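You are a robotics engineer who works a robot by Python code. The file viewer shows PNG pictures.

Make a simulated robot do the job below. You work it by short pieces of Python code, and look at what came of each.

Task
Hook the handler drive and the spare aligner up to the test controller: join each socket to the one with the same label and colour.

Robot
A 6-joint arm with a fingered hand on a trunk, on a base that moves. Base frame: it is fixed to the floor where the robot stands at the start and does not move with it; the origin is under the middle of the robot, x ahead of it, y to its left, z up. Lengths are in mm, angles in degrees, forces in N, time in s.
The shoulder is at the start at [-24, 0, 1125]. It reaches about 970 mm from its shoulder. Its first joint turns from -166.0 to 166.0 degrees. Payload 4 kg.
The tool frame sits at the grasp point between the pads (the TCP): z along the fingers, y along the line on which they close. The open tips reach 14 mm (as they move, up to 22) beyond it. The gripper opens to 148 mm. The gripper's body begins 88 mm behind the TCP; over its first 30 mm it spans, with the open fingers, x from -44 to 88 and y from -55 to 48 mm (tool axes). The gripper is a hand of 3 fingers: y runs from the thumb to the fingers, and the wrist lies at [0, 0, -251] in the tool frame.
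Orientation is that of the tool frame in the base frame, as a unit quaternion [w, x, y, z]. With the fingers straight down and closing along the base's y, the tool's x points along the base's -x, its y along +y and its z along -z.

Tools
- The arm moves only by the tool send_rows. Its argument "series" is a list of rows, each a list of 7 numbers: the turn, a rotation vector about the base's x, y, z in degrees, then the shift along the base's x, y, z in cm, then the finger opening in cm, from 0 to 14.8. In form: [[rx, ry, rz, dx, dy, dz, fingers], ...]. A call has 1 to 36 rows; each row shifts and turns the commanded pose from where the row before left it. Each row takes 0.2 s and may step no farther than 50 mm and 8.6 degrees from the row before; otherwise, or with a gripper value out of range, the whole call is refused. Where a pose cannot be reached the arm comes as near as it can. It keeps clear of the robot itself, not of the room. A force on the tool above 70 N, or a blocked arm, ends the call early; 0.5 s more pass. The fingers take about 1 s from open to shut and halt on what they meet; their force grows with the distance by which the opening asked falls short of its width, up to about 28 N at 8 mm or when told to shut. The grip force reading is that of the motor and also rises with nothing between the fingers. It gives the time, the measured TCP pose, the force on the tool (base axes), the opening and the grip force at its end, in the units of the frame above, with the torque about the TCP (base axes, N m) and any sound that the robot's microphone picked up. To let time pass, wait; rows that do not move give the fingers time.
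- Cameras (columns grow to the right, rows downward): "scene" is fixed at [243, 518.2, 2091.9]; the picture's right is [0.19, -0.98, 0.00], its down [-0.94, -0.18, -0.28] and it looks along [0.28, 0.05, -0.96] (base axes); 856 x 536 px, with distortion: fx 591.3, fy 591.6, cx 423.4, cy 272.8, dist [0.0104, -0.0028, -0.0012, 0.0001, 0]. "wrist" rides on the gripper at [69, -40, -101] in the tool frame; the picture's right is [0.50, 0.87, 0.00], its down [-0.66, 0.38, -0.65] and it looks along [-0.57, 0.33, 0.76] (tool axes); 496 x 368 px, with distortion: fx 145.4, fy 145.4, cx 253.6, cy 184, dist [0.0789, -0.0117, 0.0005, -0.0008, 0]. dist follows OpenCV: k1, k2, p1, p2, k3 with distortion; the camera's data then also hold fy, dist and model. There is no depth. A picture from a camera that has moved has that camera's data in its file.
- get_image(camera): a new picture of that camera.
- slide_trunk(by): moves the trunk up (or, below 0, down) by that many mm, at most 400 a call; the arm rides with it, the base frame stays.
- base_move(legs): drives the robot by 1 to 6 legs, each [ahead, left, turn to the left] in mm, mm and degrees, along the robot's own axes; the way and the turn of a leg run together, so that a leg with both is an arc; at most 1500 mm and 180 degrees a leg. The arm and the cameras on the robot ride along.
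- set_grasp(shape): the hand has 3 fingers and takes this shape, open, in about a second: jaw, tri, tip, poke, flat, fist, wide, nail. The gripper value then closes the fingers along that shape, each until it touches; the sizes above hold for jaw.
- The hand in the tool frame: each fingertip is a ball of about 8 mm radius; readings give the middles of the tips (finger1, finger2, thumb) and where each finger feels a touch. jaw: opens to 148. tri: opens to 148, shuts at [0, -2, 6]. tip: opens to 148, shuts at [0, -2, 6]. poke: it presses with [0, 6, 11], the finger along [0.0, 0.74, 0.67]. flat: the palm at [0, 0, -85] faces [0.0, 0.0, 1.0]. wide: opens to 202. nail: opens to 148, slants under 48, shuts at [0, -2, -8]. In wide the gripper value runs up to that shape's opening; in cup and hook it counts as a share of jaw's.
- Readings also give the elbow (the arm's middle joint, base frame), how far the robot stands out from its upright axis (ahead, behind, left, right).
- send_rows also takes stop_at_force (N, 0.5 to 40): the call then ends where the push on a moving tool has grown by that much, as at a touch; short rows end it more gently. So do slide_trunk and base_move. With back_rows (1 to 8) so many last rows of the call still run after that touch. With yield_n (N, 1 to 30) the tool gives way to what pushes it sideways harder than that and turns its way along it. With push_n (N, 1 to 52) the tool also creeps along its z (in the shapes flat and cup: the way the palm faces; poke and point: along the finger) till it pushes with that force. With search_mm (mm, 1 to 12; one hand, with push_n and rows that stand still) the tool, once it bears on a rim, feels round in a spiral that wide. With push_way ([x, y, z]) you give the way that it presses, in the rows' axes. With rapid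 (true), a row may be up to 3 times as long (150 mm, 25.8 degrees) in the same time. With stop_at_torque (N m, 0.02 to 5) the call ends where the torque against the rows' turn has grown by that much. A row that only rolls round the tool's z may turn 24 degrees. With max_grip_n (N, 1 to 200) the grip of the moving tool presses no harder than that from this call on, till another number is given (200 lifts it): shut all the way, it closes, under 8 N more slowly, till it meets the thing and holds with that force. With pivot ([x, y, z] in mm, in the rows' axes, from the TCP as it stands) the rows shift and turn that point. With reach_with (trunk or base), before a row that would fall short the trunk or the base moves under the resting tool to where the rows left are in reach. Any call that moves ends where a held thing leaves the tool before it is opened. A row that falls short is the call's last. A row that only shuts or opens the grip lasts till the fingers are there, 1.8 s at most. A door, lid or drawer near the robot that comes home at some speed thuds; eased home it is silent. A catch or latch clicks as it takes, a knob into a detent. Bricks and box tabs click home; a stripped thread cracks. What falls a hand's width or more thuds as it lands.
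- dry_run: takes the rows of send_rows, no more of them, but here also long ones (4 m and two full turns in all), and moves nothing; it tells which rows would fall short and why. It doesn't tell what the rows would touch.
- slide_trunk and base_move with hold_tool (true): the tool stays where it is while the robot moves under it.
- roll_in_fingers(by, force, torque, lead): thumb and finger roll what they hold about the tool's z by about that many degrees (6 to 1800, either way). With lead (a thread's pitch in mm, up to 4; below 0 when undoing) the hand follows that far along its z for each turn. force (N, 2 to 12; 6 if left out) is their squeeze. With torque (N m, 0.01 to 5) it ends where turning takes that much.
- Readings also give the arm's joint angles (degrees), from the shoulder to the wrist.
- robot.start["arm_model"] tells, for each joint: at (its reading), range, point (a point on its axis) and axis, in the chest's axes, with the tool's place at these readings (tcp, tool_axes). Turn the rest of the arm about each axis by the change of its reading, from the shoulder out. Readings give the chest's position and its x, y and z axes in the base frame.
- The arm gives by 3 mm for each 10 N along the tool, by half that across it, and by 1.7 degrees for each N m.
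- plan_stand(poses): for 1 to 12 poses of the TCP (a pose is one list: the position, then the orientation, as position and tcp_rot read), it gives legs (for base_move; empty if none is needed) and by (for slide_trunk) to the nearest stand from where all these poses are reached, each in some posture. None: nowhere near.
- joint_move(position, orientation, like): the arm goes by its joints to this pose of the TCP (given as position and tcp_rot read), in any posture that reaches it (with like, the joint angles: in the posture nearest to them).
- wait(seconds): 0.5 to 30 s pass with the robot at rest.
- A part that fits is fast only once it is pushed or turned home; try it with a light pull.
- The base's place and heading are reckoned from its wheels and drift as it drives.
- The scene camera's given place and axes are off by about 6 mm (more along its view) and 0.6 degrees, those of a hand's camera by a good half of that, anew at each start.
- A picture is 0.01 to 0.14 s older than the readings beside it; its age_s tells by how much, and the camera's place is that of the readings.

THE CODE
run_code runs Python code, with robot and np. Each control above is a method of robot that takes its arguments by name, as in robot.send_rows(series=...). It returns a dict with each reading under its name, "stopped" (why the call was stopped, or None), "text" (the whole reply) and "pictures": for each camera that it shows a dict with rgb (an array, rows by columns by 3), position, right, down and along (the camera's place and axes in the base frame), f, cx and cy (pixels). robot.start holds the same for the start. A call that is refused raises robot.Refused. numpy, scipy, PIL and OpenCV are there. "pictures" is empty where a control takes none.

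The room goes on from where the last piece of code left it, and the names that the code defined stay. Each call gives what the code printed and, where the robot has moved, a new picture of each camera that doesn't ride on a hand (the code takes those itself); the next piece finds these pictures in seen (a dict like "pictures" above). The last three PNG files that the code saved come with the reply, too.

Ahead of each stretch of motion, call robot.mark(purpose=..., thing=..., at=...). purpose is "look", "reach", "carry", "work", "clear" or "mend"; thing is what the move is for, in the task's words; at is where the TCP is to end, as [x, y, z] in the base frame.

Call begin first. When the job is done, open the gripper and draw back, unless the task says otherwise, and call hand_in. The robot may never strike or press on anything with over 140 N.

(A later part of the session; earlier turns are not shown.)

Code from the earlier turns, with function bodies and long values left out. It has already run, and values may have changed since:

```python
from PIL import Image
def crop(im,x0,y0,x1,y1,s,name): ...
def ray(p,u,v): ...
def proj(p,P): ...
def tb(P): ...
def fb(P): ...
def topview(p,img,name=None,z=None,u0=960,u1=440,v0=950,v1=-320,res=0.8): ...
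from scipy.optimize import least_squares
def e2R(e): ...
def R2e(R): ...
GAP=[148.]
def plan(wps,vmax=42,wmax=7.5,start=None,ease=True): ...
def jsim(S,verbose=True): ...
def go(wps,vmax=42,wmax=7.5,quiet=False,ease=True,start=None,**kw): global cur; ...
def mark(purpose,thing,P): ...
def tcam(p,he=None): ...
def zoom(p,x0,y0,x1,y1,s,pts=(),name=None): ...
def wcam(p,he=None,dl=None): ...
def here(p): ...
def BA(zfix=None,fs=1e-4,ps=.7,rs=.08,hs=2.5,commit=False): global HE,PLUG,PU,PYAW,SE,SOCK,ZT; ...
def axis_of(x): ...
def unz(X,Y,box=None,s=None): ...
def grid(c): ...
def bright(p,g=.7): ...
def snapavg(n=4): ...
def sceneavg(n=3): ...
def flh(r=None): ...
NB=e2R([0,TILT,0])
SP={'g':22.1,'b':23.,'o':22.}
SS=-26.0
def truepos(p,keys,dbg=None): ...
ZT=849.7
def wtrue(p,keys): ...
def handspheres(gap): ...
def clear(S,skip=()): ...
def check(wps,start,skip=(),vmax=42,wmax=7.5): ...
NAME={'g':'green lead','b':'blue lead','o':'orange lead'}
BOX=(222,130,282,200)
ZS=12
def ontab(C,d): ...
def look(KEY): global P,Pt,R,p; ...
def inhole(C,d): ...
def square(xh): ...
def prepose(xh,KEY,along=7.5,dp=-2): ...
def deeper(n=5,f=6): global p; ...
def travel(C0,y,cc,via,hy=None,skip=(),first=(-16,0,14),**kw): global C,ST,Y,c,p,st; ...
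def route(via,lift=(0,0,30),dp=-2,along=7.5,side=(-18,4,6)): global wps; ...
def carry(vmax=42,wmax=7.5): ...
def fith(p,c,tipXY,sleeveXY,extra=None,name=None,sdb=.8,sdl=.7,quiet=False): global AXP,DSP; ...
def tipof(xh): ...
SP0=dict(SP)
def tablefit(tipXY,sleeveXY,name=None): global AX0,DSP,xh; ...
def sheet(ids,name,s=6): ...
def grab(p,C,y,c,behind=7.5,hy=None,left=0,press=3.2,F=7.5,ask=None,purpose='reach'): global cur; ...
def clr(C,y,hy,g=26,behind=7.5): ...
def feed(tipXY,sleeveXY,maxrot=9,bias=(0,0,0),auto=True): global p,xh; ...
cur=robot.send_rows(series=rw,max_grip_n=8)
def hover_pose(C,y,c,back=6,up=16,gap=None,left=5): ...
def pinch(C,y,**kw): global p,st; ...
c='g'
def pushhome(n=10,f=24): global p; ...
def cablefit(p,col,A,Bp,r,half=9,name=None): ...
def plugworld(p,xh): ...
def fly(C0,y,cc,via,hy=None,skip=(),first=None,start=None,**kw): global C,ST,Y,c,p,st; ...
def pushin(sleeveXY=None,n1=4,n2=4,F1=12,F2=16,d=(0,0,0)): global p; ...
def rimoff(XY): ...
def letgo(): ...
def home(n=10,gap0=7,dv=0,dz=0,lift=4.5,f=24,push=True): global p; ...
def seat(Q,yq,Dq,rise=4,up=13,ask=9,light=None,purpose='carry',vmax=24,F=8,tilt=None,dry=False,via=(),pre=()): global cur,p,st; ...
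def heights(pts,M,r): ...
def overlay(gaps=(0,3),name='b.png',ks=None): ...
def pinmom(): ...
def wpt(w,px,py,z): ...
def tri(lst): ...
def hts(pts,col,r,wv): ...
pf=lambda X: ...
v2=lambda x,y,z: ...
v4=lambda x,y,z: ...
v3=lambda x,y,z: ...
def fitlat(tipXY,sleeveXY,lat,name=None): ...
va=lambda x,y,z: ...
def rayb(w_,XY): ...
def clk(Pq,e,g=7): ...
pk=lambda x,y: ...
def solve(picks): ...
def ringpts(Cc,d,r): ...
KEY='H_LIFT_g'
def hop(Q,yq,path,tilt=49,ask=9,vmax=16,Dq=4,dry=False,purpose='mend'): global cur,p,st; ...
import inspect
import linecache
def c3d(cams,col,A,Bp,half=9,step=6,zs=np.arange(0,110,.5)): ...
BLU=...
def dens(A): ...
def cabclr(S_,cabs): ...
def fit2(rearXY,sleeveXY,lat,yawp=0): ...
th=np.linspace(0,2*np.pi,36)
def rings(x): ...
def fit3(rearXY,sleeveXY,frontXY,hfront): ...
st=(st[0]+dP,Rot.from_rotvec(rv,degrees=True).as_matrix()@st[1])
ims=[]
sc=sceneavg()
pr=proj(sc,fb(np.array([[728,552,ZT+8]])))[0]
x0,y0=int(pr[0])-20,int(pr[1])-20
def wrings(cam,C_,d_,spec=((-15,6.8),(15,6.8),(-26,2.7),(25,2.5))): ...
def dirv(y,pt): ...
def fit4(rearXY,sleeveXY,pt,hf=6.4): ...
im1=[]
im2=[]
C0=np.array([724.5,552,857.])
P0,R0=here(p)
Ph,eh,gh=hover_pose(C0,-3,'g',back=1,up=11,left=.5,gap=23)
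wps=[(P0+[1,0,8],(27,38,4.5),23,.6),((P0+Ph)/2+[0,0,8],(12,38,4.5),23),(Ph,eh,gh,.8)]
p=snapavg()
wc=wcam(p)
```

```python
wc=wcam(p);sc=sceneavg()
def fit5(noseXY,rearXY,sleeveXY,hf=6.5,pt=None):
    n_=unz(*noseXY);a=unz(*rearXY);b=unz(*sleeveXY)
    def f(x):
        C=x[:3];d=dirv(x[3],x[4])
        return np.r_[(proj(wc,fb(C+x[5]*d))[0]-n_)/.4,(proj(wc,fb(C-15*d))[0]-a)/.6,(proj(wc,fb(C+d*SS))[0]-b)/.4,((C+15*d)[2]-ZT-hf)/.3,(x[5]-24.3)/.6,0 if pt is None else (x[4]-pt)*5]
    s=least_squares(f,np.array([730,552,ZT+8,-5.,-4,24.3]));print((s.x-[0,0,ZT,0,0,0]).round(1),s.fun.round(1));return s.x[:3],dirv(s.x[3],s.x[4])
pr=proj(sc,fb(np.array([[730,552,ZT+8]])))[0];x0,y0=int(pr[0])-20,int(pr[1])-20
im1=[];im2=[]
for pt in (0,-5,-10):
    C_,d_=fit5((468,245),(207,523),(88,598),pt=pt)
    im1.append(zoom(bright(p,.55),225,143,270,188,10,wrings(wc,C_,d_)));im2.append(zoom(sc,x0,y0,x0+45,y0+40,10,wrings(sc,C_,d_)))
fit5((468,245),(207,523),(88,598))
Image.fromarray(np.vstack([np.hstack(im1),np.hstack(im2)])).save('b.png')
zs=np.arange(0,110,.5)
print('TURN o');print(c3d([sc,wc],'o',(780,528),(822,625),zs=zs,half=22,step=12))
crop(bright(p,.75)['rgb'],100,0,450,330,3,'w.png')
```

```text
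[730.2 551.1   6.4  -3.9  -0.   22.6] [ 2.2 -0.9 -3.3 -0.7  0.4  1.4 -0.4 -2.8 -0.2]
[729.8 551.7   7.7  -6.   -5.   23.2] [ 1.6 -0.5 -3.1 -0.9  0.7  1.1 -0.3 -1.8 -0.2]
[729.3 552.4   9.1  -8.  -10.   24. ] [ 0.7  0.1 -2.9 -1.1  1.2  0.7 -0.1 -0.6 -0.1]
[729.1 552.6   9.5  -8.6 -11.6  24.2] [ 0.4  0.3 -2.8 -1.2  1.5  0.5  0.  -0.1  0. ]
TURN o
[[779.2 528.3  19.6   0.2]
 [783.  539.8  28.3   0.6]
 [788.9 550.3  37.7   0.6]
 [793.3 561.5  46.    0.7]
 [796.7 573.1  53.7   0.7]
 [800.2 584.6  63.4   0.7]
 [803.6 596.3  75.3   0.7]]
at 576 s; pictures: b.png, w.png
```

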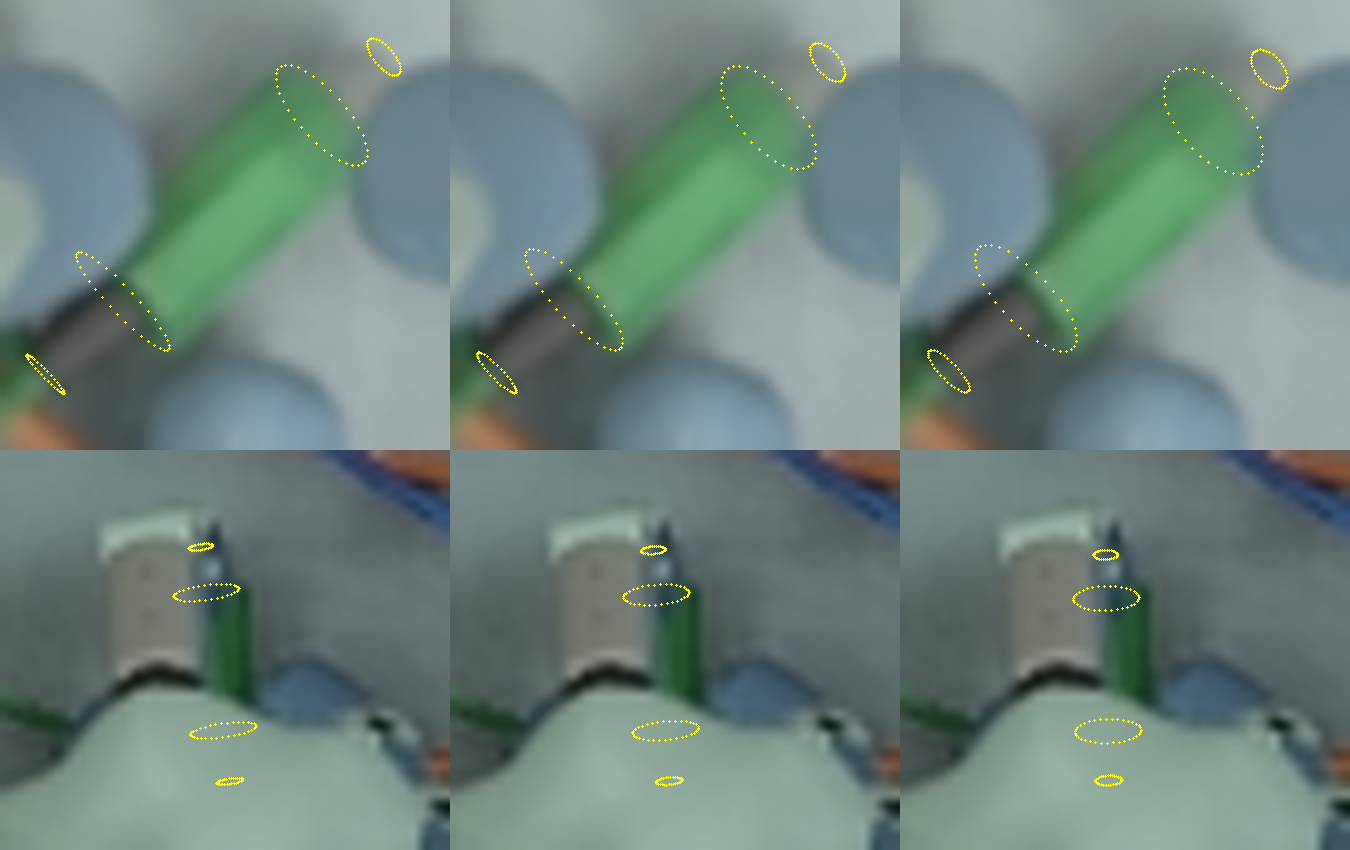

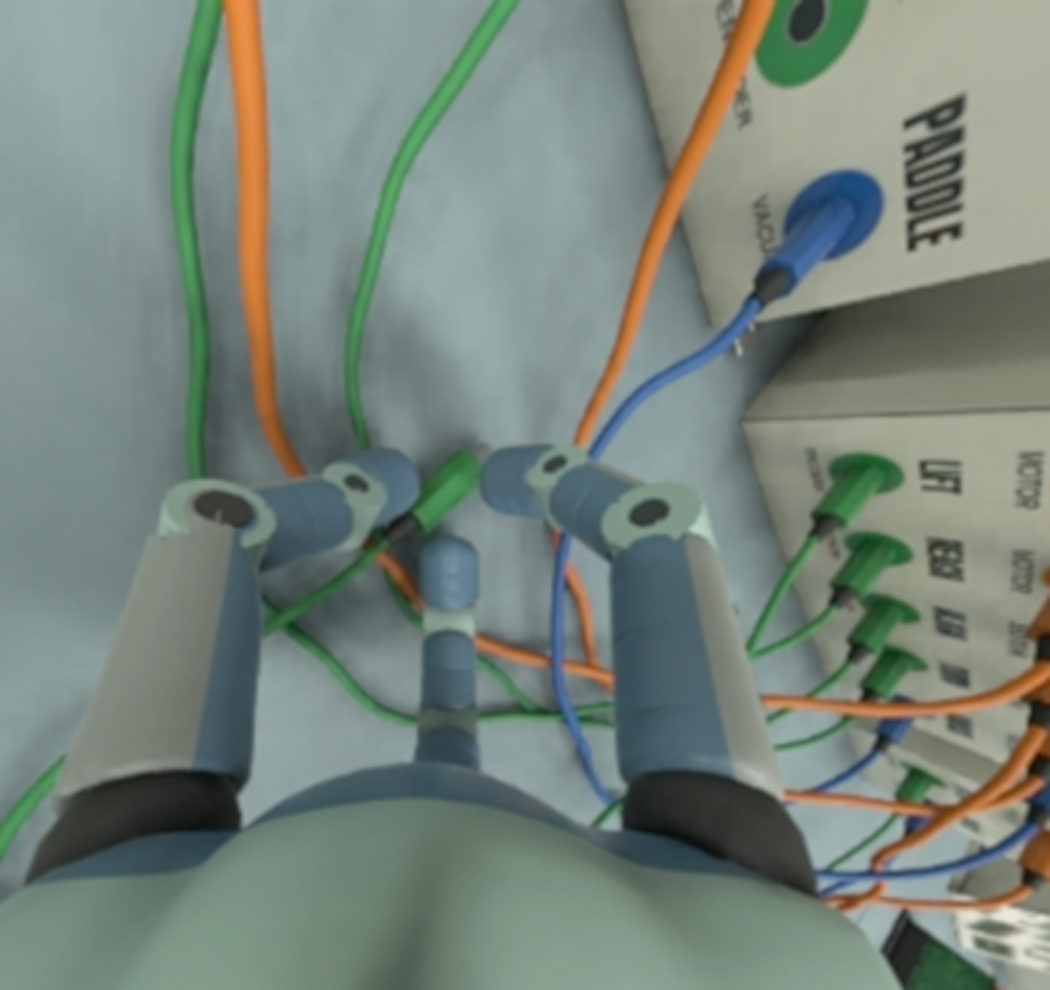

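```python
GT=40;GAP[0]=22
pinch(np.array([730.2,551.6,857]),-5,hy=-4,ask=15,press=3.4,F=6,behind=6.3,purpose='mend')
```

```text
t 577.5 P [726.2 553.4 867.8] F [-0.1  0.4  6.1] T [0.02, 0.0, -0.04] gap 18.4 gf 5.7 stop None 
  tips [[10.5, 6.5, 3.7], [-12.6, 8.1, 5.0], [0.1, -15.3, 5.6]] q [-35.8, 38.2, 0.0, 114.6, 60.7, -29.2, 34.7] {'touch': [[7.8, 7.9, 12.5], [-10.6, 4.1, 6.9], [-3.1, -11.7, 6.5]], "joints allow a turn about the tool's z of": [130.0, -200.0]}
tips flh [array([10.4, -0.4,  7.6]), array([ -0.1, -13.3,  -8.5]), array([-0.1, 13.3, -9.4])] touch [array([16.4, -2.9,  1. ]), array([ 1.2, -8.9, -9.8]), array([  0.1,   8.6, -10.7])]
at 578 s; pictures: scene, a.png
```

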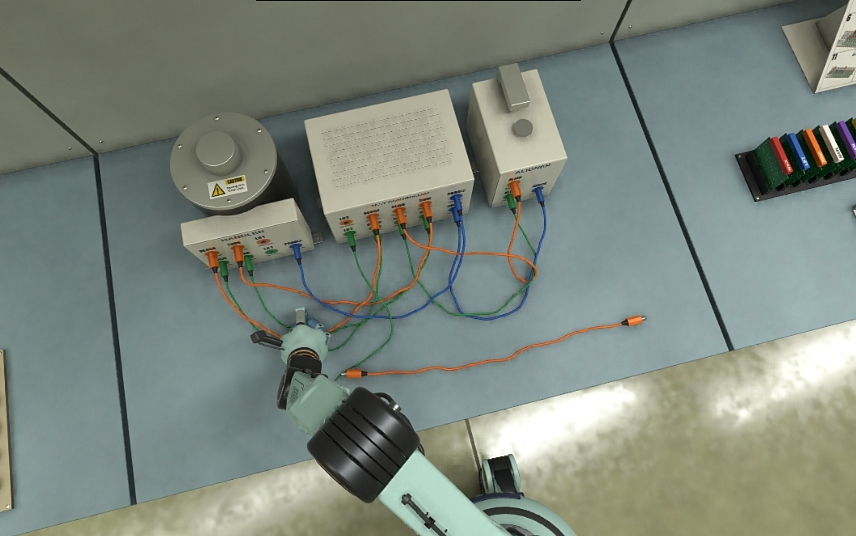

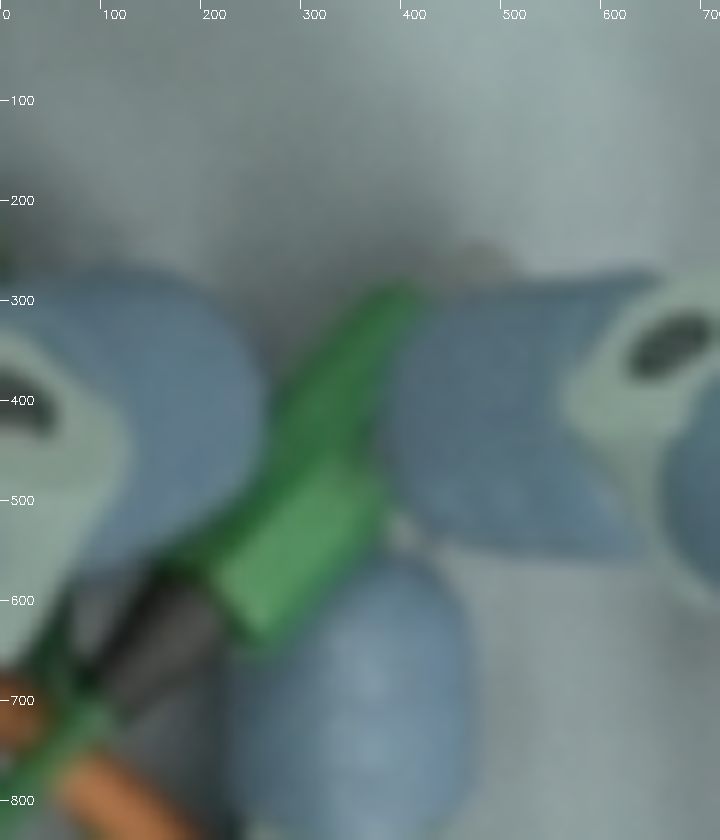

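```python
SP['g']=SP0['g'];print(SP0)
fitlat((485,275),(105,703),0)
AX0=np.array([0,-9.]);x=fith(p,c,(485,275),(105,703),name='b.png',sdb=1.5,sdl=1.)
Ph,Rh=here(p);C_,d_=axis_of(x);print('front h',(Ph+Rh@(C_+15*d_))[2]-ZT,'rear h',(Ph+Rh@(C_-15*d_))[2]-ZT,[((Ph+Rh@np.array(t_))[2]-ZT).round(1) for t_ in cur['fingertips']])
```

```text
{'g': 22.5, 'b': 25.6, 'o': 23.3}
-8 axis at pinch [ 0.4 -8.2] from rear 9.0 yaw,pitch [-0.3  6.9] dSP 0.3 centre height 9.2 world pitch -5.9
-10 axis at pinch [-0.3 -9.8] from rear 8.3 yaw,pitch [0.3 8.1] dSP 0.4 centre height 7.7 world pitch -4.6
-12 axis at pinch [ -1.  -11.4] from rear 7.7 yaw,pitch [0.9 9.4] dSP 0.6 centre height 6.2 world pitch -3.2
centre [ 6.7  0.1 -8. ] yaw,pitch [0.3 8.1] dSP 0.1 nose [29.   0.2 -4.9] axis at pinch [ 0.1 -8.9] from rear 8.6 res [-0.   0.   0.  -0.   0.1  0.   0.   0.6  0.1]
front h 7.351198897843574 rear h 9.777693034721892 [np.float64(22.9), np.float64(8.5), np.float64(9.8)]
at 578 s; pictures: b.png
```

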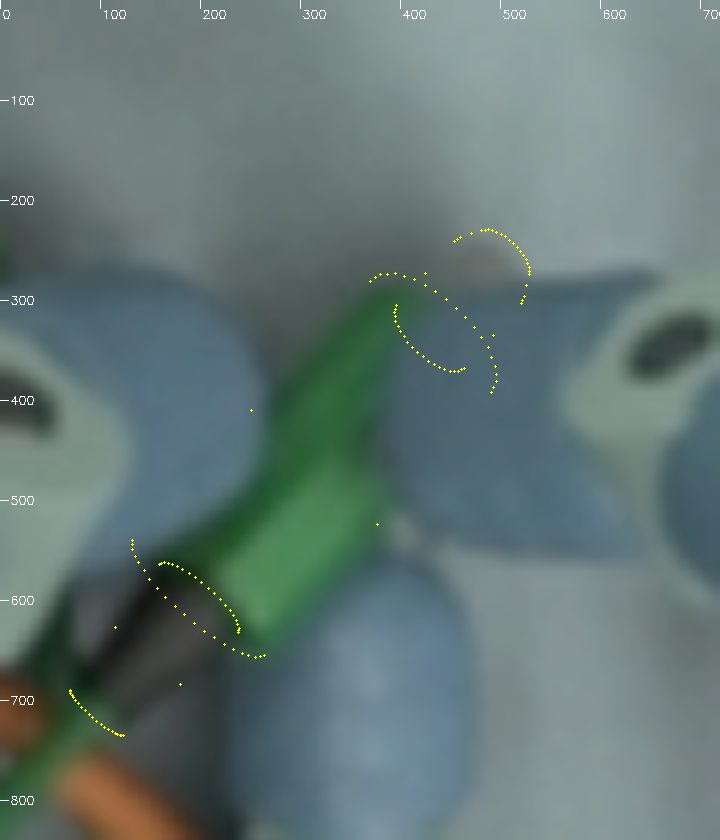

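```python
xh=np.array([7,-.2,-10.4,0.3,-1.5]);DSP=.5;GAP[0]=12.5
route([(752,549,920,-3,47),(790,550,933,-1,51),(822,566,934,0,54)],lift=(2,-.5,20),dp=0,side=(-3,-4,12),along=9)
ORG=np.array([[853,636,113],[830,634,108],[812,622,98],[803.6,596,75],[800,584.6,63.4],[793,561.5,46],[783,540,28],[772,518,12],[755,490,4]])+[0,0,ZT]
rw,S_=plan(wps,27,7,start=st);cabclr(S_,[ORG,BLU])
for s in S_:
    C_,d_=axis_of(xh);Q=np.array([s[:3]+e2R(s[3:6])@(C_+k*d_) for k in(-26,-15,0,15,24)]);D=dens(ORG);print(np.linalg.norm(Q[:,None]-D[None],axis=2).min(1).round(),end=' ')
```

```text
[845.1 588.3 915.2] [-0.3 54.5  0. ]
6 rows; joint step,err,min q5,q 8.0 0.0 28.0 [-34.  45.  95.  63. -35.  20.] {'panel': 16, 'table': 6, 'plugs': 6}
[726, 551, 864, -4, 40, 4, 12] [(27, 1, [782, 538, 27]), (28, 1, [770, 522, 19])]
[727, 551, 878, -4, 40, 4, 12] [(31, 0, [781, 535, 24]), (30, 0, [768, 520, 19])]
[734, 550, 901, -4, 42, 3, 12] [(32, 0, [787, 548, 35]), (33, 6, [759, 513, 16])]
[751, 549, 919, -3, 47, 2, 12] [(31, 0, [792, 560, 45]), (36, 6, [771, 523, 20])]
[772, 549, 929, -2, 49, 2, 12] [(19, 12, [795, 569, 52]), (37, 6, [799, 533, 30])]
[796, 551, 933, -1, 52, 2, 12] [(10, 13, [799, 583, 62]), (27, 6, [814, 533, 40])]
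[818, 563, 934, 0, 54, 2, 12] [(-6, 13, [803, 593, 72]), (24, 7, [814, 533, 40])]
[838, 580, 930, 0, 54, 0, 12] [(-1, 14, [807, 607, 85]), (23, 7, [831, 532, 45])]
[845, 587, 921, 0, 55, 0, 12] [(11, 15, [809, 611, 89]), (21, 8, [822, 533, 42])]
[845, 588, 915, 0, 55, 0, 12] [(13, 9, [794, 564, 48]), (18, 8, [822, 533, 42])]
[75. 66. 54. 44. 39.] [75. 65. 51. 39. 33.] [72. 61. 46. 32. 23.] [62. 52. 38. 25. 19.] [48. 40. 30. 25. 26.] [34. 29. 29. 35. 41.] [22. 25. 34. 46. 54.] [20. 30. 45. 59. 68.] [25. 36. 51. 65. 74.] [28. 38. 53. 67. 76.]
at 578 s; pictures: none, as the robot has not moved
```

```python
route([(752,549,921,-3,47),(792,549,940,-1,51),(827,557,944,0,54)],lift=(2,-.5,20),dp=0,side=(-3,-7,17),along=9)
rw,S_=plan(wps,28,7,start=st);cabclr(S_,[ORG,BLU])
mark('carry',NAME[c],wps[-1][0]);go(wps,28,7,start=st,max_grip_n=3.8);flh();look(KEY)
crop(bright(p,.75)['rgb'],100,0,400,300,3,'w.png')
```

```text
[845.1 588.3 915.2] [-0.3 54.5  0. ]
7 rows; joint step,err,min q5,q 7.0 0.0 28.0 [-34.  45.  95.  63. -35.  20.] {'panel': 16, 'table': 5, 'plugs': 6}
[726, 551, 864, -4, 40, 4, 12] [(27, 1, [782, 538, 27]), (28, 1, [770, 522, 19])]
[727, 551, 879, -4, 40, 4, 12] [(31, 0, [781, 537, 25]), (31, 0, [768, 520, 19])]
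[736, 550, 904, -4, 43, 3, 12] [(32, 0, [787, 550, 36]), (33, 6, [761, 514, 17])]
[755, 549, 923, -3, 47, 2, 12] [(30, 12, [792, 560, 45]), (38, 6, [774, 525, 20])]
[779, 549, 936, -2, 50, 2, 12] [(19, 12, [797, 574, 55]), (39, 6, [806, 533, 35])]
[805, 550, 942, -1, 52, 2, 12] [(10, 13, [802, 590, 69]), (32, 6, [818, 533, 41])]
[829, 558, 944, 0, 54, 1, 12] [(3, 14, [805, 601, 80]), (30, 7, [828, 532, 44])]
[842, 581, 933, 0, 54, 0, 12] [(0, 14, [808, 610, 87]), (25, 7, [835, 532, 46])]
[845, 587, 921, 0, 55, 0, 12] [(11, 15, [809, 611, 89]), (21, 8, [824, 532, 43])]
[845, 588, 915, 0, 55, 0, 12] [(13, 9, [794, 564, 48]), (18, 8, [822, 533, 42])]
t 579.8 P [843.6 589.5 915.9] F [-0.5  0.1  0.5] T [0.04, 0.02, 0.0] gap 16.4 gf 2.9 stop None 
  tips [[10.7, 4.7, 4.6], [-11.3, 8.9, 5.7], [0.1, -15.3, 5.6]] q [-34.5, 44.9, 0.0, 96.1, 61.3, -35.0, 22.0] {'touch': [None, [-8.8, 3.0, 5.6], [-2.4, -9.4, 4.9]], "joints allow a turn about the tool's z of": [150.0, -190.0]}
tips flh [array([10.7,  1.3,  6.5]), array([  1.3, -13.4,  -7.7]), array([-0.1, 13.3, -9.4])] touch [None, array([ 0.8, -7. , -8.3]), array([-0.2,  6.9, -8.4])]
true [844.7 587.1 915.7] [ 0.6 -1.4 -0. ] ['H_LIFT_g', 'H_LIFT_o'] [ 0.5  0.6 -0.2 -0.2]
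at 580 s; pictures: scene, a.png, w.png
```

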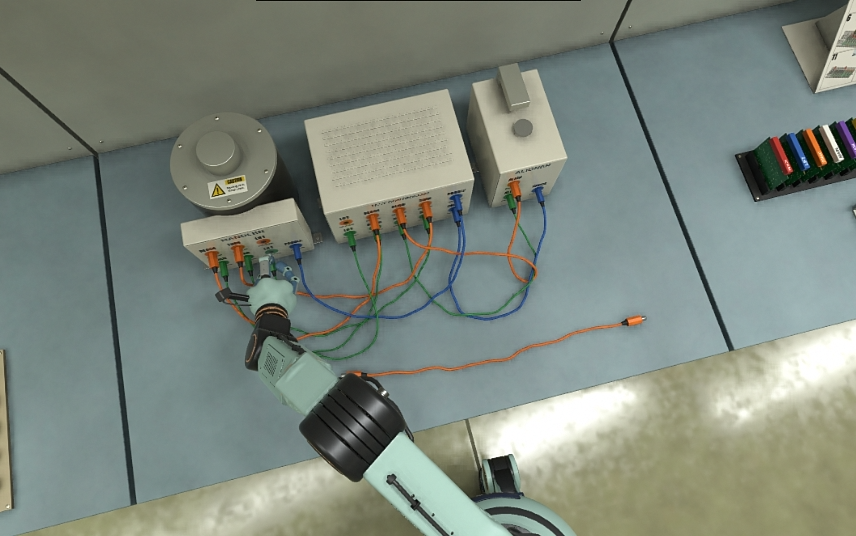

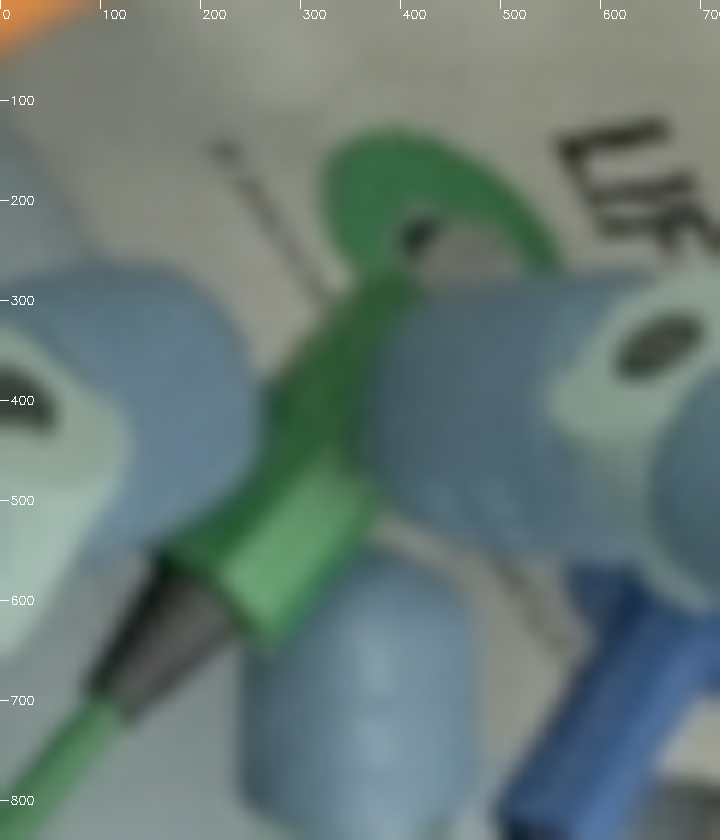

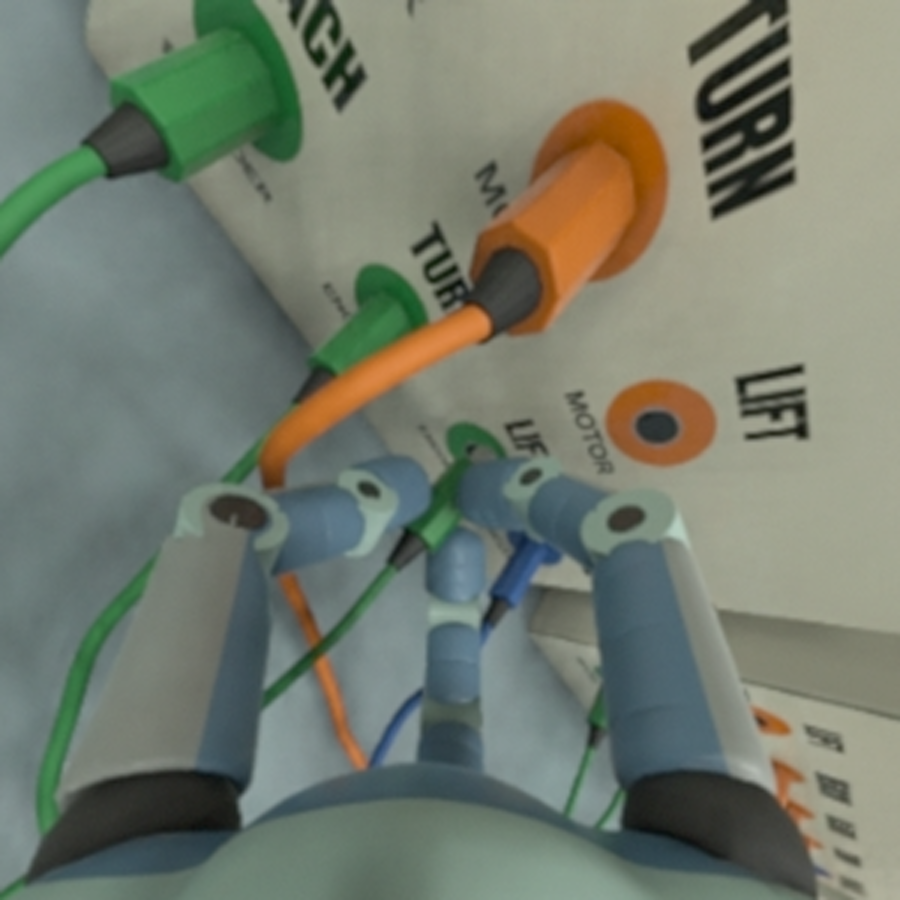

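```python
AX0=np.array([0.,-9.6]);SP['g']=22.9;GAP[0]=12.5
feed((470,264),(110,708),bias=(0,0,.8))
```

```text
centre [ 6.8  0.3 -8.9] yaw,pitch [2.1 6.2] dSP 0.1 nose [29.6  1.1 -6.4] axis at pinch [ 0.  -9.6] from rear 8.5 res [-0.   0.   0.  -0.   0.1  0.   0.2  0.4  0.1]
tip-S [-6.4  4.1 10.7] dir [0.99, 0.03, 0.14] move [ 6.  -1.8 -4.3] [ 0.   8.  -1.9]
t 581.1 P [854.2 586.9 909.4] F [-1.5 -0.8  0.5] T [-0.01, -0.02, 0.04] gap 16.4 gf 3.5 stop None 
  tips [[10.7, 4.7, 4.6], [-12.1, 7.9, 4.7], [0.1, -15.3, 5.6]] q [-33.1, 45.4, 0.0, 89.8, 81.9, -28.1, 1.8] {'touch': [None, [-9.2, 2.4, 4.9], [-1.9, -9.7, 4.6]], "joints allow a turn about the tool's z of": [170.0, -170.0]}
tips flh [array([10.7,  1.3,  6.5]), array([ -0.2, -12.9,  -8. ]), array([-0.1, 13.3, -9.4])] touch [None, array([-0.2, -6.7, -8.4]), array([-0.2,  7.5, -8. ])]
t 582.5 P [860.4 586.2 911.4] F [-0.1  0.3  0.4] T [-0.01, 0.0, 0.04] gap 15.2 gf 3.0 stop stopped in row 3: the held thing left the tool; the commanded pose is now the measured one 
  tips [[10.3, 5.3, 3.8], [-7.8, 5.1, 5.2], [0.2, -12.8, 3.6]] q [-32.8, 45.8, 0.0, 88.6, 83.1, -27.8, 0.3] {"joints allow a turn about the tool's z of": [170.0, -170.0], 'stopped in row 3': 'the held thing left the tool; the commanded pose is now the measured one'}
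tips flh [array([10. ,  0.6,  7. ]), array([ 1.6, -8.3, -6.5]), array([-0.9, 11.2, -7.1])] touch []
at 582 s; pictures: scene, a.png, b.png
```

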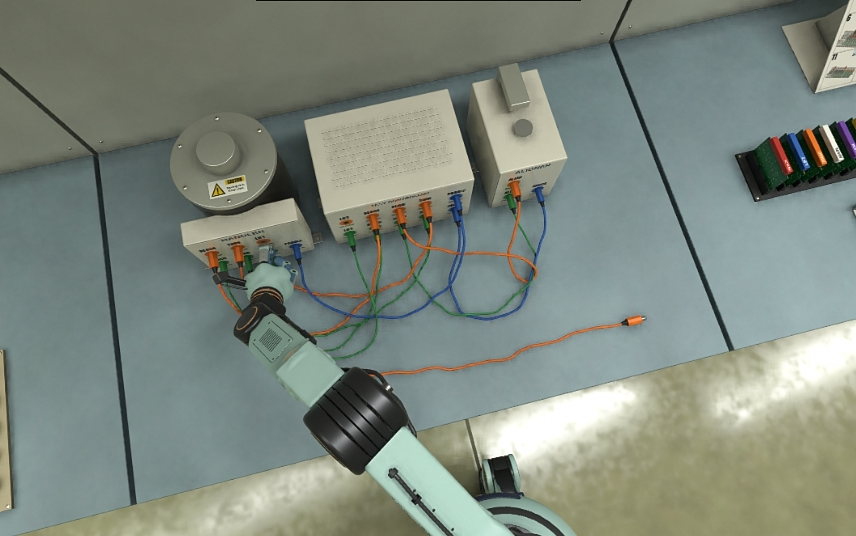

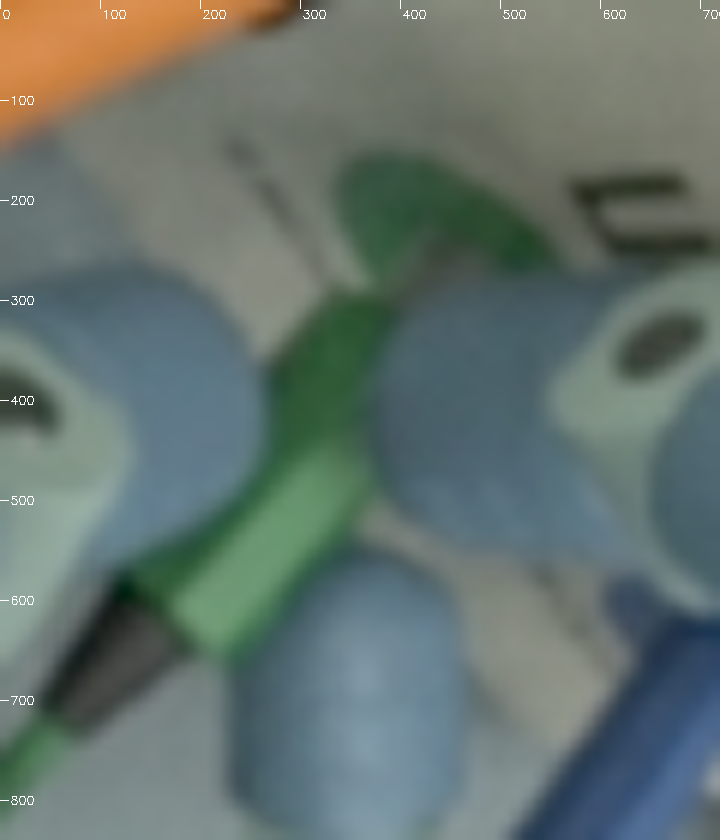

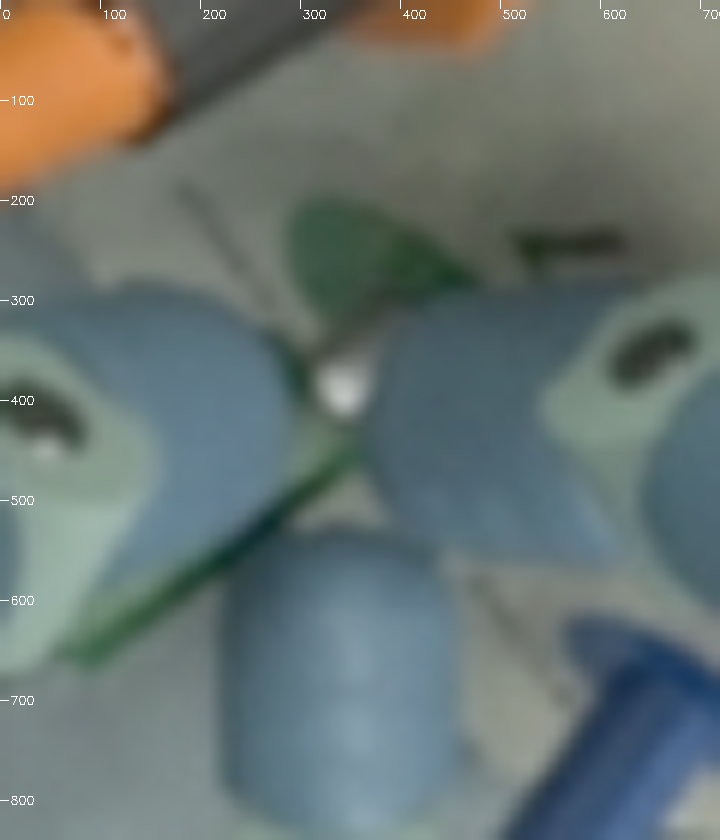

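```python
p=snapavg();Image.fromarray(grid(zoom(bright(p,.55),205,135,285,215,11))).save('a.png')
crop(bright(p,.7)['rgb'],100,0,400,300,3,'w.png')
sc=sceneavg();topview(sc,sc['rgb'],'t.png',z=ZT+8,u0=920,u1=740,v0=680,v1=480,res=.22)
```

```text
at 582 s; pictures: a.png, w.png, t.png
```

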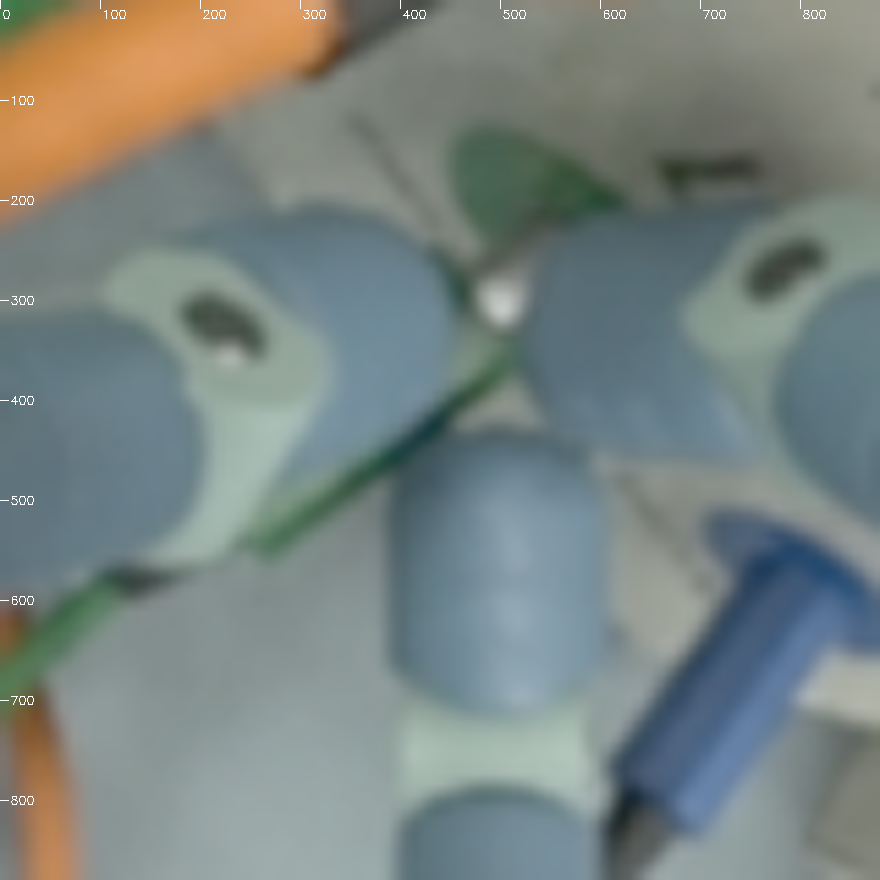

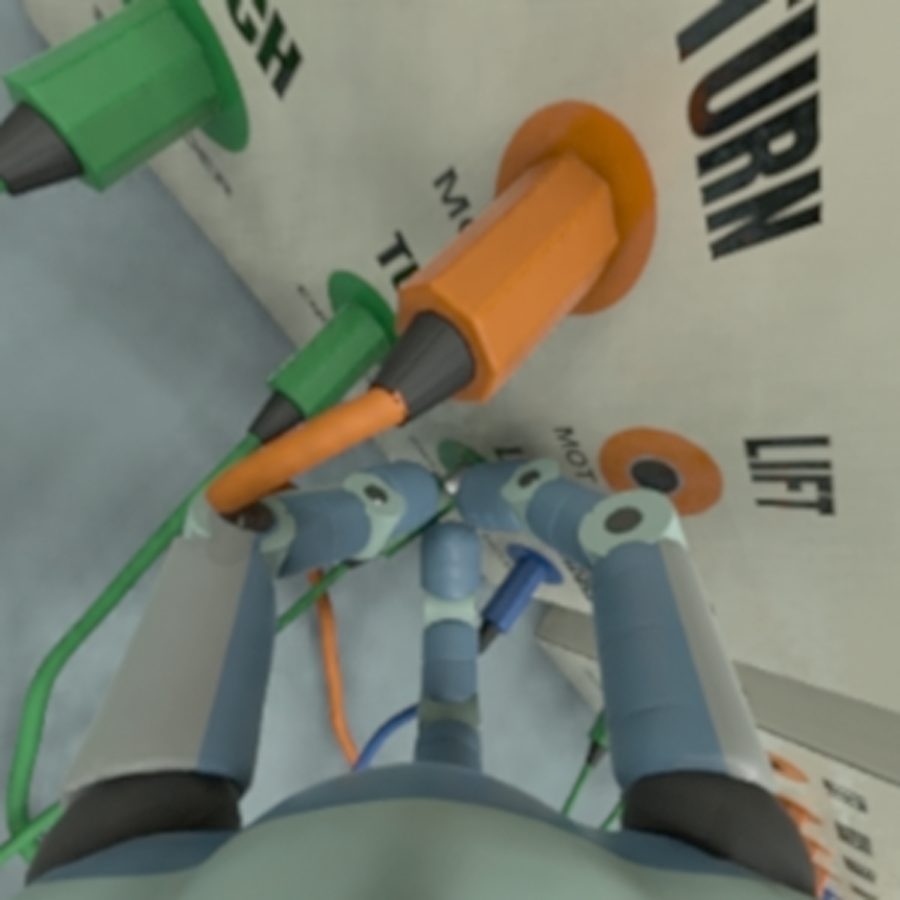

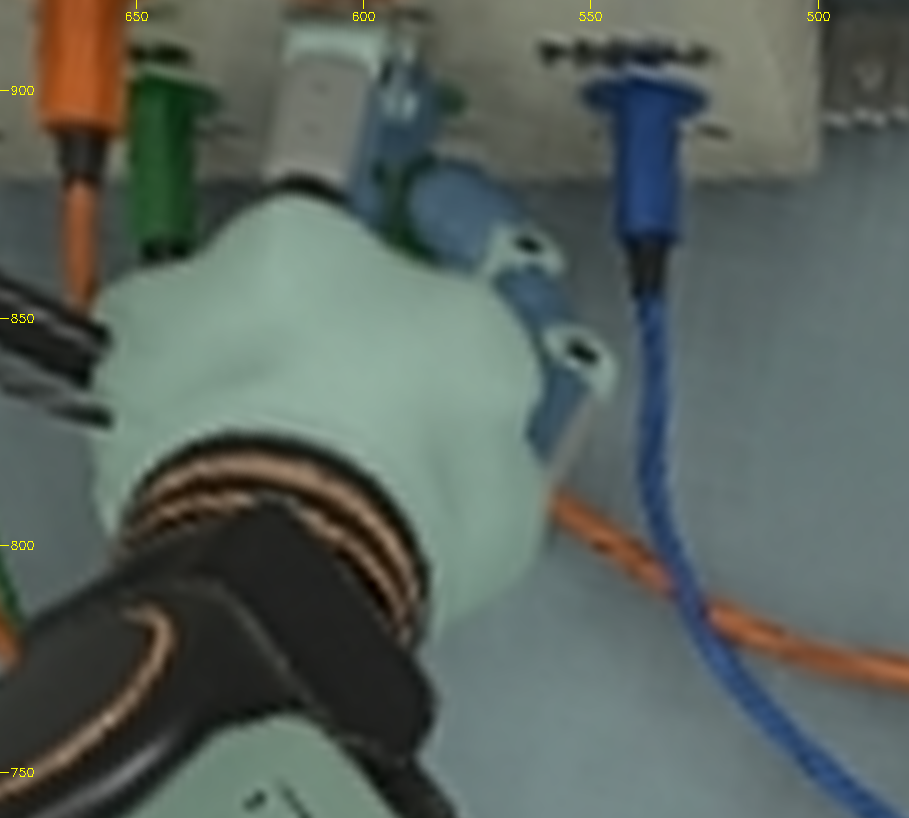

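```python
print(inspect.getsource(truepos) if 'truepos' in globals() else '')
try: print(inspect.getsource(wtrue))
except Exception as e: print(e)
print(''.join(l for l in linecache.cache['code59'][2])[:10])
S=SOCK[KEY]
for keys in (['H_LIFT_o','H_LIFT_g'],['H_LIFT_o'],['H_LIFT_o','H_PADDLE_b']):
    try: print(keys,truepos(p,keys))
    except Exception as e: print(keys,e)
wt=wtrue(p,['H_LIFT_o','H_LIFT_g'])
def hang(gap,yw,pt):
    d=dirv(yw,pt);F_=S-d*gap;return F_-15*d,d
def px(X,Y): return np.array([205+(X+.5)/11-.5,135+(Y+.5)/11-.5])
ims=[]
for gap in (6,8,10):
    f=lambda x:(proj(wt,fb(hang(gap,*x)[0]+SS*hang(gap,*x)[1]))[0]-px(112,578))
    s=least_squares(f,np.array([0,15.]));print(gap,s.x,s.fun);C_,d_=hang(gap,*s.x)
    pts=np.vstack([wrings(wt,C_,d_,((-15,6.8),(15,6.8),(-26,2.7),(15,2.5),(15+gap,2.5))),wrings(wt,S,np.array([1.,0,0]),((0,11),))])
    ims.append(zoom(bright(p,.55),210,142,265,195,9,pts))
Image.fromarray(np.hstack(ims)).save('b.png')
```

```text
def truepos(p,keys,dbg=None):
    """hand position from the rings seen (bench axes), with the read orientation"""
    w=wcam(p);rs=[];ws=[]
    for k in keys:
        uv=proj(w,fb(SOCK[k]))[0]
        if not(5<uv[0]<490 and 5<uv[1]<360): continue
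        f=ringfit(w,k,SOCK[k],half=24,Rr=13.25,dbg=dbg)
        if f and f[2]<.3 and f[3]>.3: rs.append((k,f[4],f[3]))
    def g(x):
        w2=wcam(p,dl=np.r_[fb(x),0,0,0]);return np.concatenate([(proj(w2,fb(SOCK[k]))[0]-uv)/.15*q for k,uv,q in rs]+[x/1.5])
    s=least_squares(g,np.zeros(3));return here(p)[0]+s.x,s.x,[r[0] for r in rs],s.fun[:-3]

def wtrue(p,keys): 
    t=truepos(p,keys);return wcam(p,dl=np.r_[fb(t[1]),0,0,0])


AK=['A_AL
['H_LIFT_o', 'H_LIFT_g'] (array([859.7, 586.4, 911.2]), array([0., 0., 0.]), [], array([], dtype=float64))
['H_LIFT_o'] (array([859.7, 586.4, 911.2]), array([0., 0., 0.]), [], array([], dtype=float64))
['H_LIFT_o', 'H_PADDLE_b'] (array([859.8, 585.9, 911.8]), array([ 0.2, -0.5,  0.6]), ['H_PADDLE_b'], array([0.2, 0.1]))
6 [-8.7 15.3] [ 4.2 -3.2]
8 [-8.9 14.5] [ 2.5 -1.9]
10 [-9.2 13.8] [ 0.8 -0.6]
at 582 s; pictures: b.png
```

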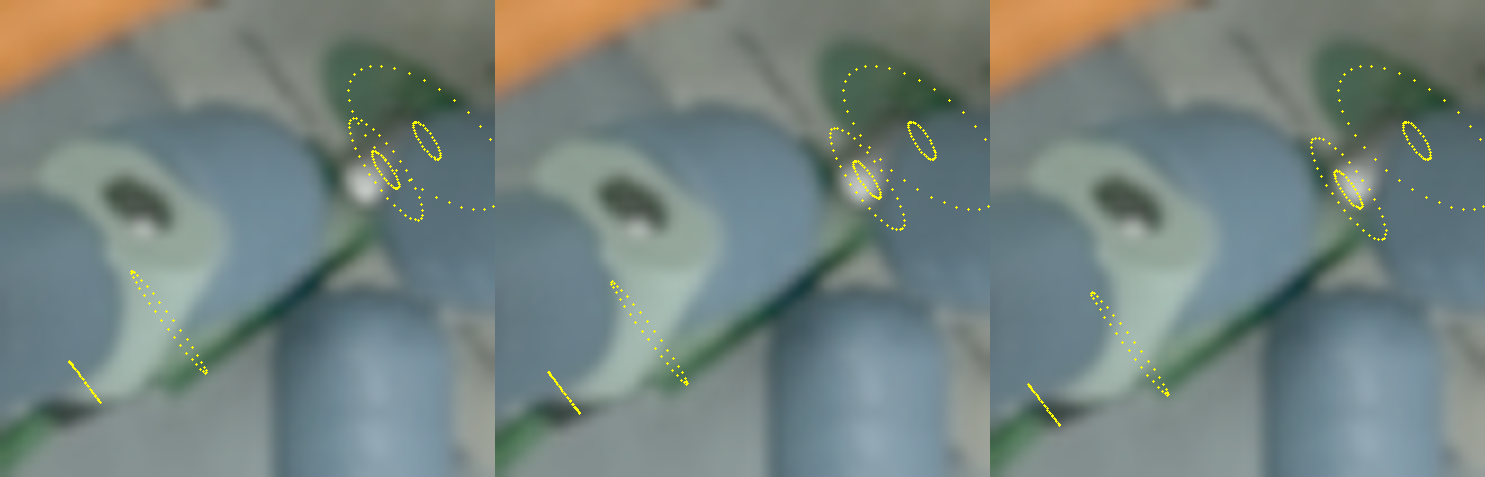

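```python
print(R2e(here(p)[1]))
wt=wcam(p,dl=np.r_[fb(np.array([.4,-1,.3])),0,0,0])
def rayw(cam,x,y):
    o,d=ray(cam,x,y);return tb(o),tb(d)
def wpx(X,Y): return 100+(X+.5)/3-.5,(Y+.5)/3-.5
print(tb(wt['position']))
for nm,XY in dict(cross=(320,597),lead0=(350,567),lead1=(280,626),lead2=(20,842),or0=(316,573),or1=(335,700),or2=(357,766)).items():
    o,d=rayw(wt,*wpx(*XY));print(nm,[np.r_[(o+d*(ZT+h-o[2])/d[2])[:2],h].round().astype(int).tolist() for h in (2,10,20,30,40,50)])
print(proj(wt,fb(SOCK['H_LIFT_o']))[0],wpx(654,475))
Ph,Rh=here(p);print([(Ph+Rh@np.array(t_)).round(1) for t_ in cur['fingertips']])
ims=[];pr=proj(sc,fb(np.array([[860,584,890]])))[0];x0,y0=int(pr[0])-18,int(pr[1])-18
for yw,pt in ((-9,14),(-4,20),(1,26)):
    C_,d_=hang(10.3,yw,pt)
    a_=zoom(bright(p,.55),210,142,265,195,8,np.vstack([wrings(wt,C_,d_,((-15,6.8),(15,6.8),(-26,2.7),(15,2.5))),wrings(wt,S,np.array([1.,0,0]),((0,13.25),))]))
    b_=zoom(bright(sc,.7),x0,y0,x0+40,y0+36,11,wrings(sc,C_,d_,((-15,6.8),(0,6.8),(15,6.8))))
    ims.append(np.vstack([a_,b_]))
Image.fromarray(np.hstack(ims)).save('b.png')
```

```text
[-2.  47.1  0.2]
[ 812.8  653.4 1014.8]
cross [[823, 572, 2], [822, 576, 10], [822, 581, 20], [821, 586, 30], [820, 591, 40], [820, 596, 50]]
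lead0 [[839, 571, 2], [838, 575, 10], [836, 580, 20], [835, 585, 30], [833, 590, 40], [831, 595, 50]]
lead1 [[806, 577, 2], [806, 581, 10], [807, 585, 20], [807, 590, 30], [807, 595, 40], [808, 599, 50]]
lead2 [[724, 592, 2], [728, 595, 10], [734, 598, 20], [739, 602, 30], [745, 606, 40], [750, 610, 50]]
or0 [[829, 580, 2], [828, 584, 10], [827, 588, 20], [826, 593, 30], [825, 597, 40], [824, 602, 50]]
or1 [[795, 536, 2], [796, 542, 10], [797, 549, 20], [798, 556, 30], [799, 564, 40], [800, 571, 50]]
or2 [[778, 505, 2], [779, 512, 10], [781, 521, 20], [784, 530, 30], [786, 540, 40], [788, 549, 50]]
[317.3 158.3] (317.66666666666663, 158.0)
[array([870.3, 586.6, 917.1]), array([860.3, 578.1, 904.5]), array([858.4, 597.7, 904.2])]
at 582 s; pictures: b.png
```

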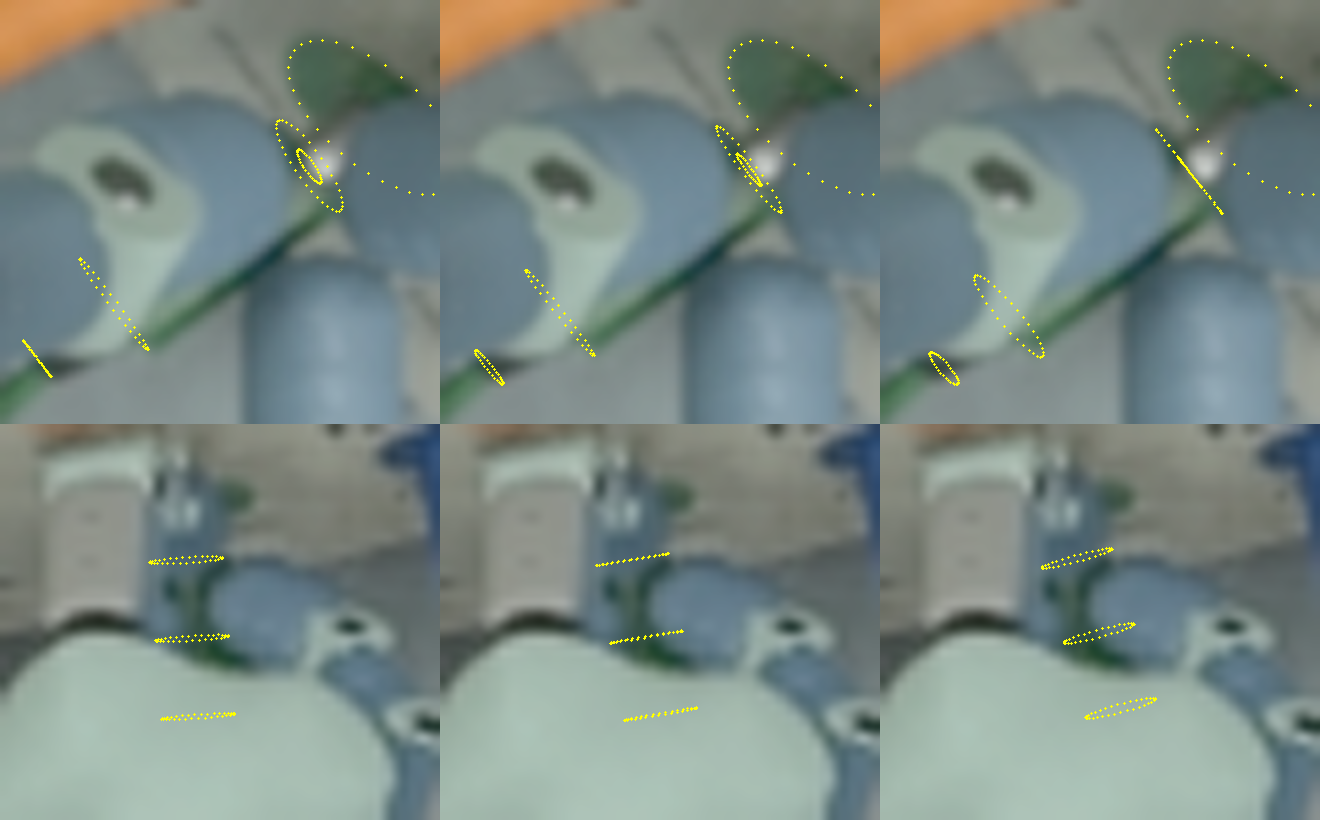

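```python
OFF=np.array([.4,-1,.3])
def plugclr(S_,C_,d_):
    for s in S_:
        c_,r_=handspheres(s[6]);W=s[:3]+OFF+c_@e2R(s[3:6]).T
        k=np.clip((W-C_)@d_,-15,15);D=np.linalg.norm(W-C_-k[:,None]*d_,axis=1)-6.7-8
        print(s.round().astype(int).tolist(),'f1,f2,th',D[[0,6,12]].round(1),'thumb link h',(W[13:16,2]-ZT).round(),'f2 link h',(W[7:10,2]-ZT).round(),'panel',round((883.3-W[:6,0]-r_[:6]).min()))
P0,R0=here(p);GAP[0]=13
for roll in (-14,14):
    print(roll,(e2R([-4,68,roll])@handspheres(20)[0][[9,15]].T).T.round())
```

```text
-14 [[-45. -41.   1.]
 [-39.  42. -20.]]
14 [[-44. -36. -20.]
 [-39.  47.   1.]]
at 582 s; pictures: none, as the robot has not moved
```

```python
e1=np.array([-4.,68,14]);R1=e2R(e1)
C25,d25=hang(10.3,-4,24.5);A=C25-6.6*d25
T=A-R1@(NB.T@np.array([.3,0,-7.2]))-OFF;print(A,T,'dir in hand',(NB@R1.T@d25).round(2))
wps=[(P0+[-4,.5,-1],(-2.3,51,2),25),(P0+(T-P0)*[.85,.7,.5],(-3,60,8),26),(T,e1,24)]
rw,S_=plan(wps,20,8.3,start=(P0,R0),ease=False);print(jsim(S_,False),clear(S_,(KEY,)))
plugclr(S_,*hang(10.3,-4,20))
for g in (20,16,12): plugclr([np.r_[T,e1,g]],*hang(10.3,-4,20));plugclr([np.r_[T,e1,g]],C25,d25)
print(clk(T,e1,14))
```

```text
[854.  586.  885.4] [851.3 585.5 891.8] dir in hand [1.  0.1 0.1]
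(np.float64(20.0), np.float64(0.0), np.float64(32.0), array([-34.,  53.,  98.,  42., -53.,  55.])) {'panel': 0, 'table': 11, 'plugs': -4}
[860, 586, 911, -2, 47, 0, 13] f1,f2,th [7.7 1.8 1.8] thumb link h [54. 61. 68.] f2 link h [54. 61. 68.] panel -3
[855, 587, 909, -2, 53, 3, 25] f1,f2,th [12.   4.1  5.8] thumb link h [50. 57. 63.] f2 link h [47. 53. 59.] panel 1
[853, 586, 904, -3, 58, 7, 26] f1,f2,th [8.7 2.6 4.1] thumb link h [45. 51. 57.] f2 link h [38. 42. 47.] panel 5
[852, 586, 898, -3, 63, 10, 26] f1,f2,th [5.  2.3 3.2] thumb link h [40. 45. 50.] f2 link h [29. 32. 34.] panel 8
[851, 586, 892, -4, 68, 14, 24] f1,f2,th [0.7 3.6 2.8] thumb link h [36. 39. 43.] f2 link h [21. 21. 22.] panel 10
[851, 586, 892, -4, 68, 14, 20] f1,f2,th [-0.8  1.7  0.8] thumb link h [36. 40. 43.] f2 link h [22. 22. 23.] panel 11
[851, 586, 892, -4, 68, 14, 20] f1,f2,th [0.3 0.4 0.7] thumb link h [36. 40. 43.] f2 link h [22. 22. 23.] panel 11
[851, 586, 892, -4, 68, 14, 16] f1,f2,th [-2.3 -0.1 -1.1] thumb link h [37. 40. 44.] f2 link h [23. 23. 23.] panel 12
[851, 586, 892, -4, 68, 14, 16] f1,f2,th [-1.1 -1.3 -1.2] thumb link h [37. 40. 44.] f2 link h [23. 23. 23.] panel 12
[851, 586, 892, -4, 68, 14, 12] f1,f2,th [-3.8 -1.9 -3. ] thumb link h [37. 40. 44.] f2 link h [25. 24. 24.] panel 12
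[851, 586, 892, -4, 68, 14, 12] f1,f2,th [-2.5 -3.1 -3.1] thumb link h [37. 40. 44.] f2 link h [25. 24. 24.] panel 12
([('H_TURN_g', 14, 6)], 'panel', 12, 'table', 12)
at 582 s; pictures: none, as the robot has not moved
```

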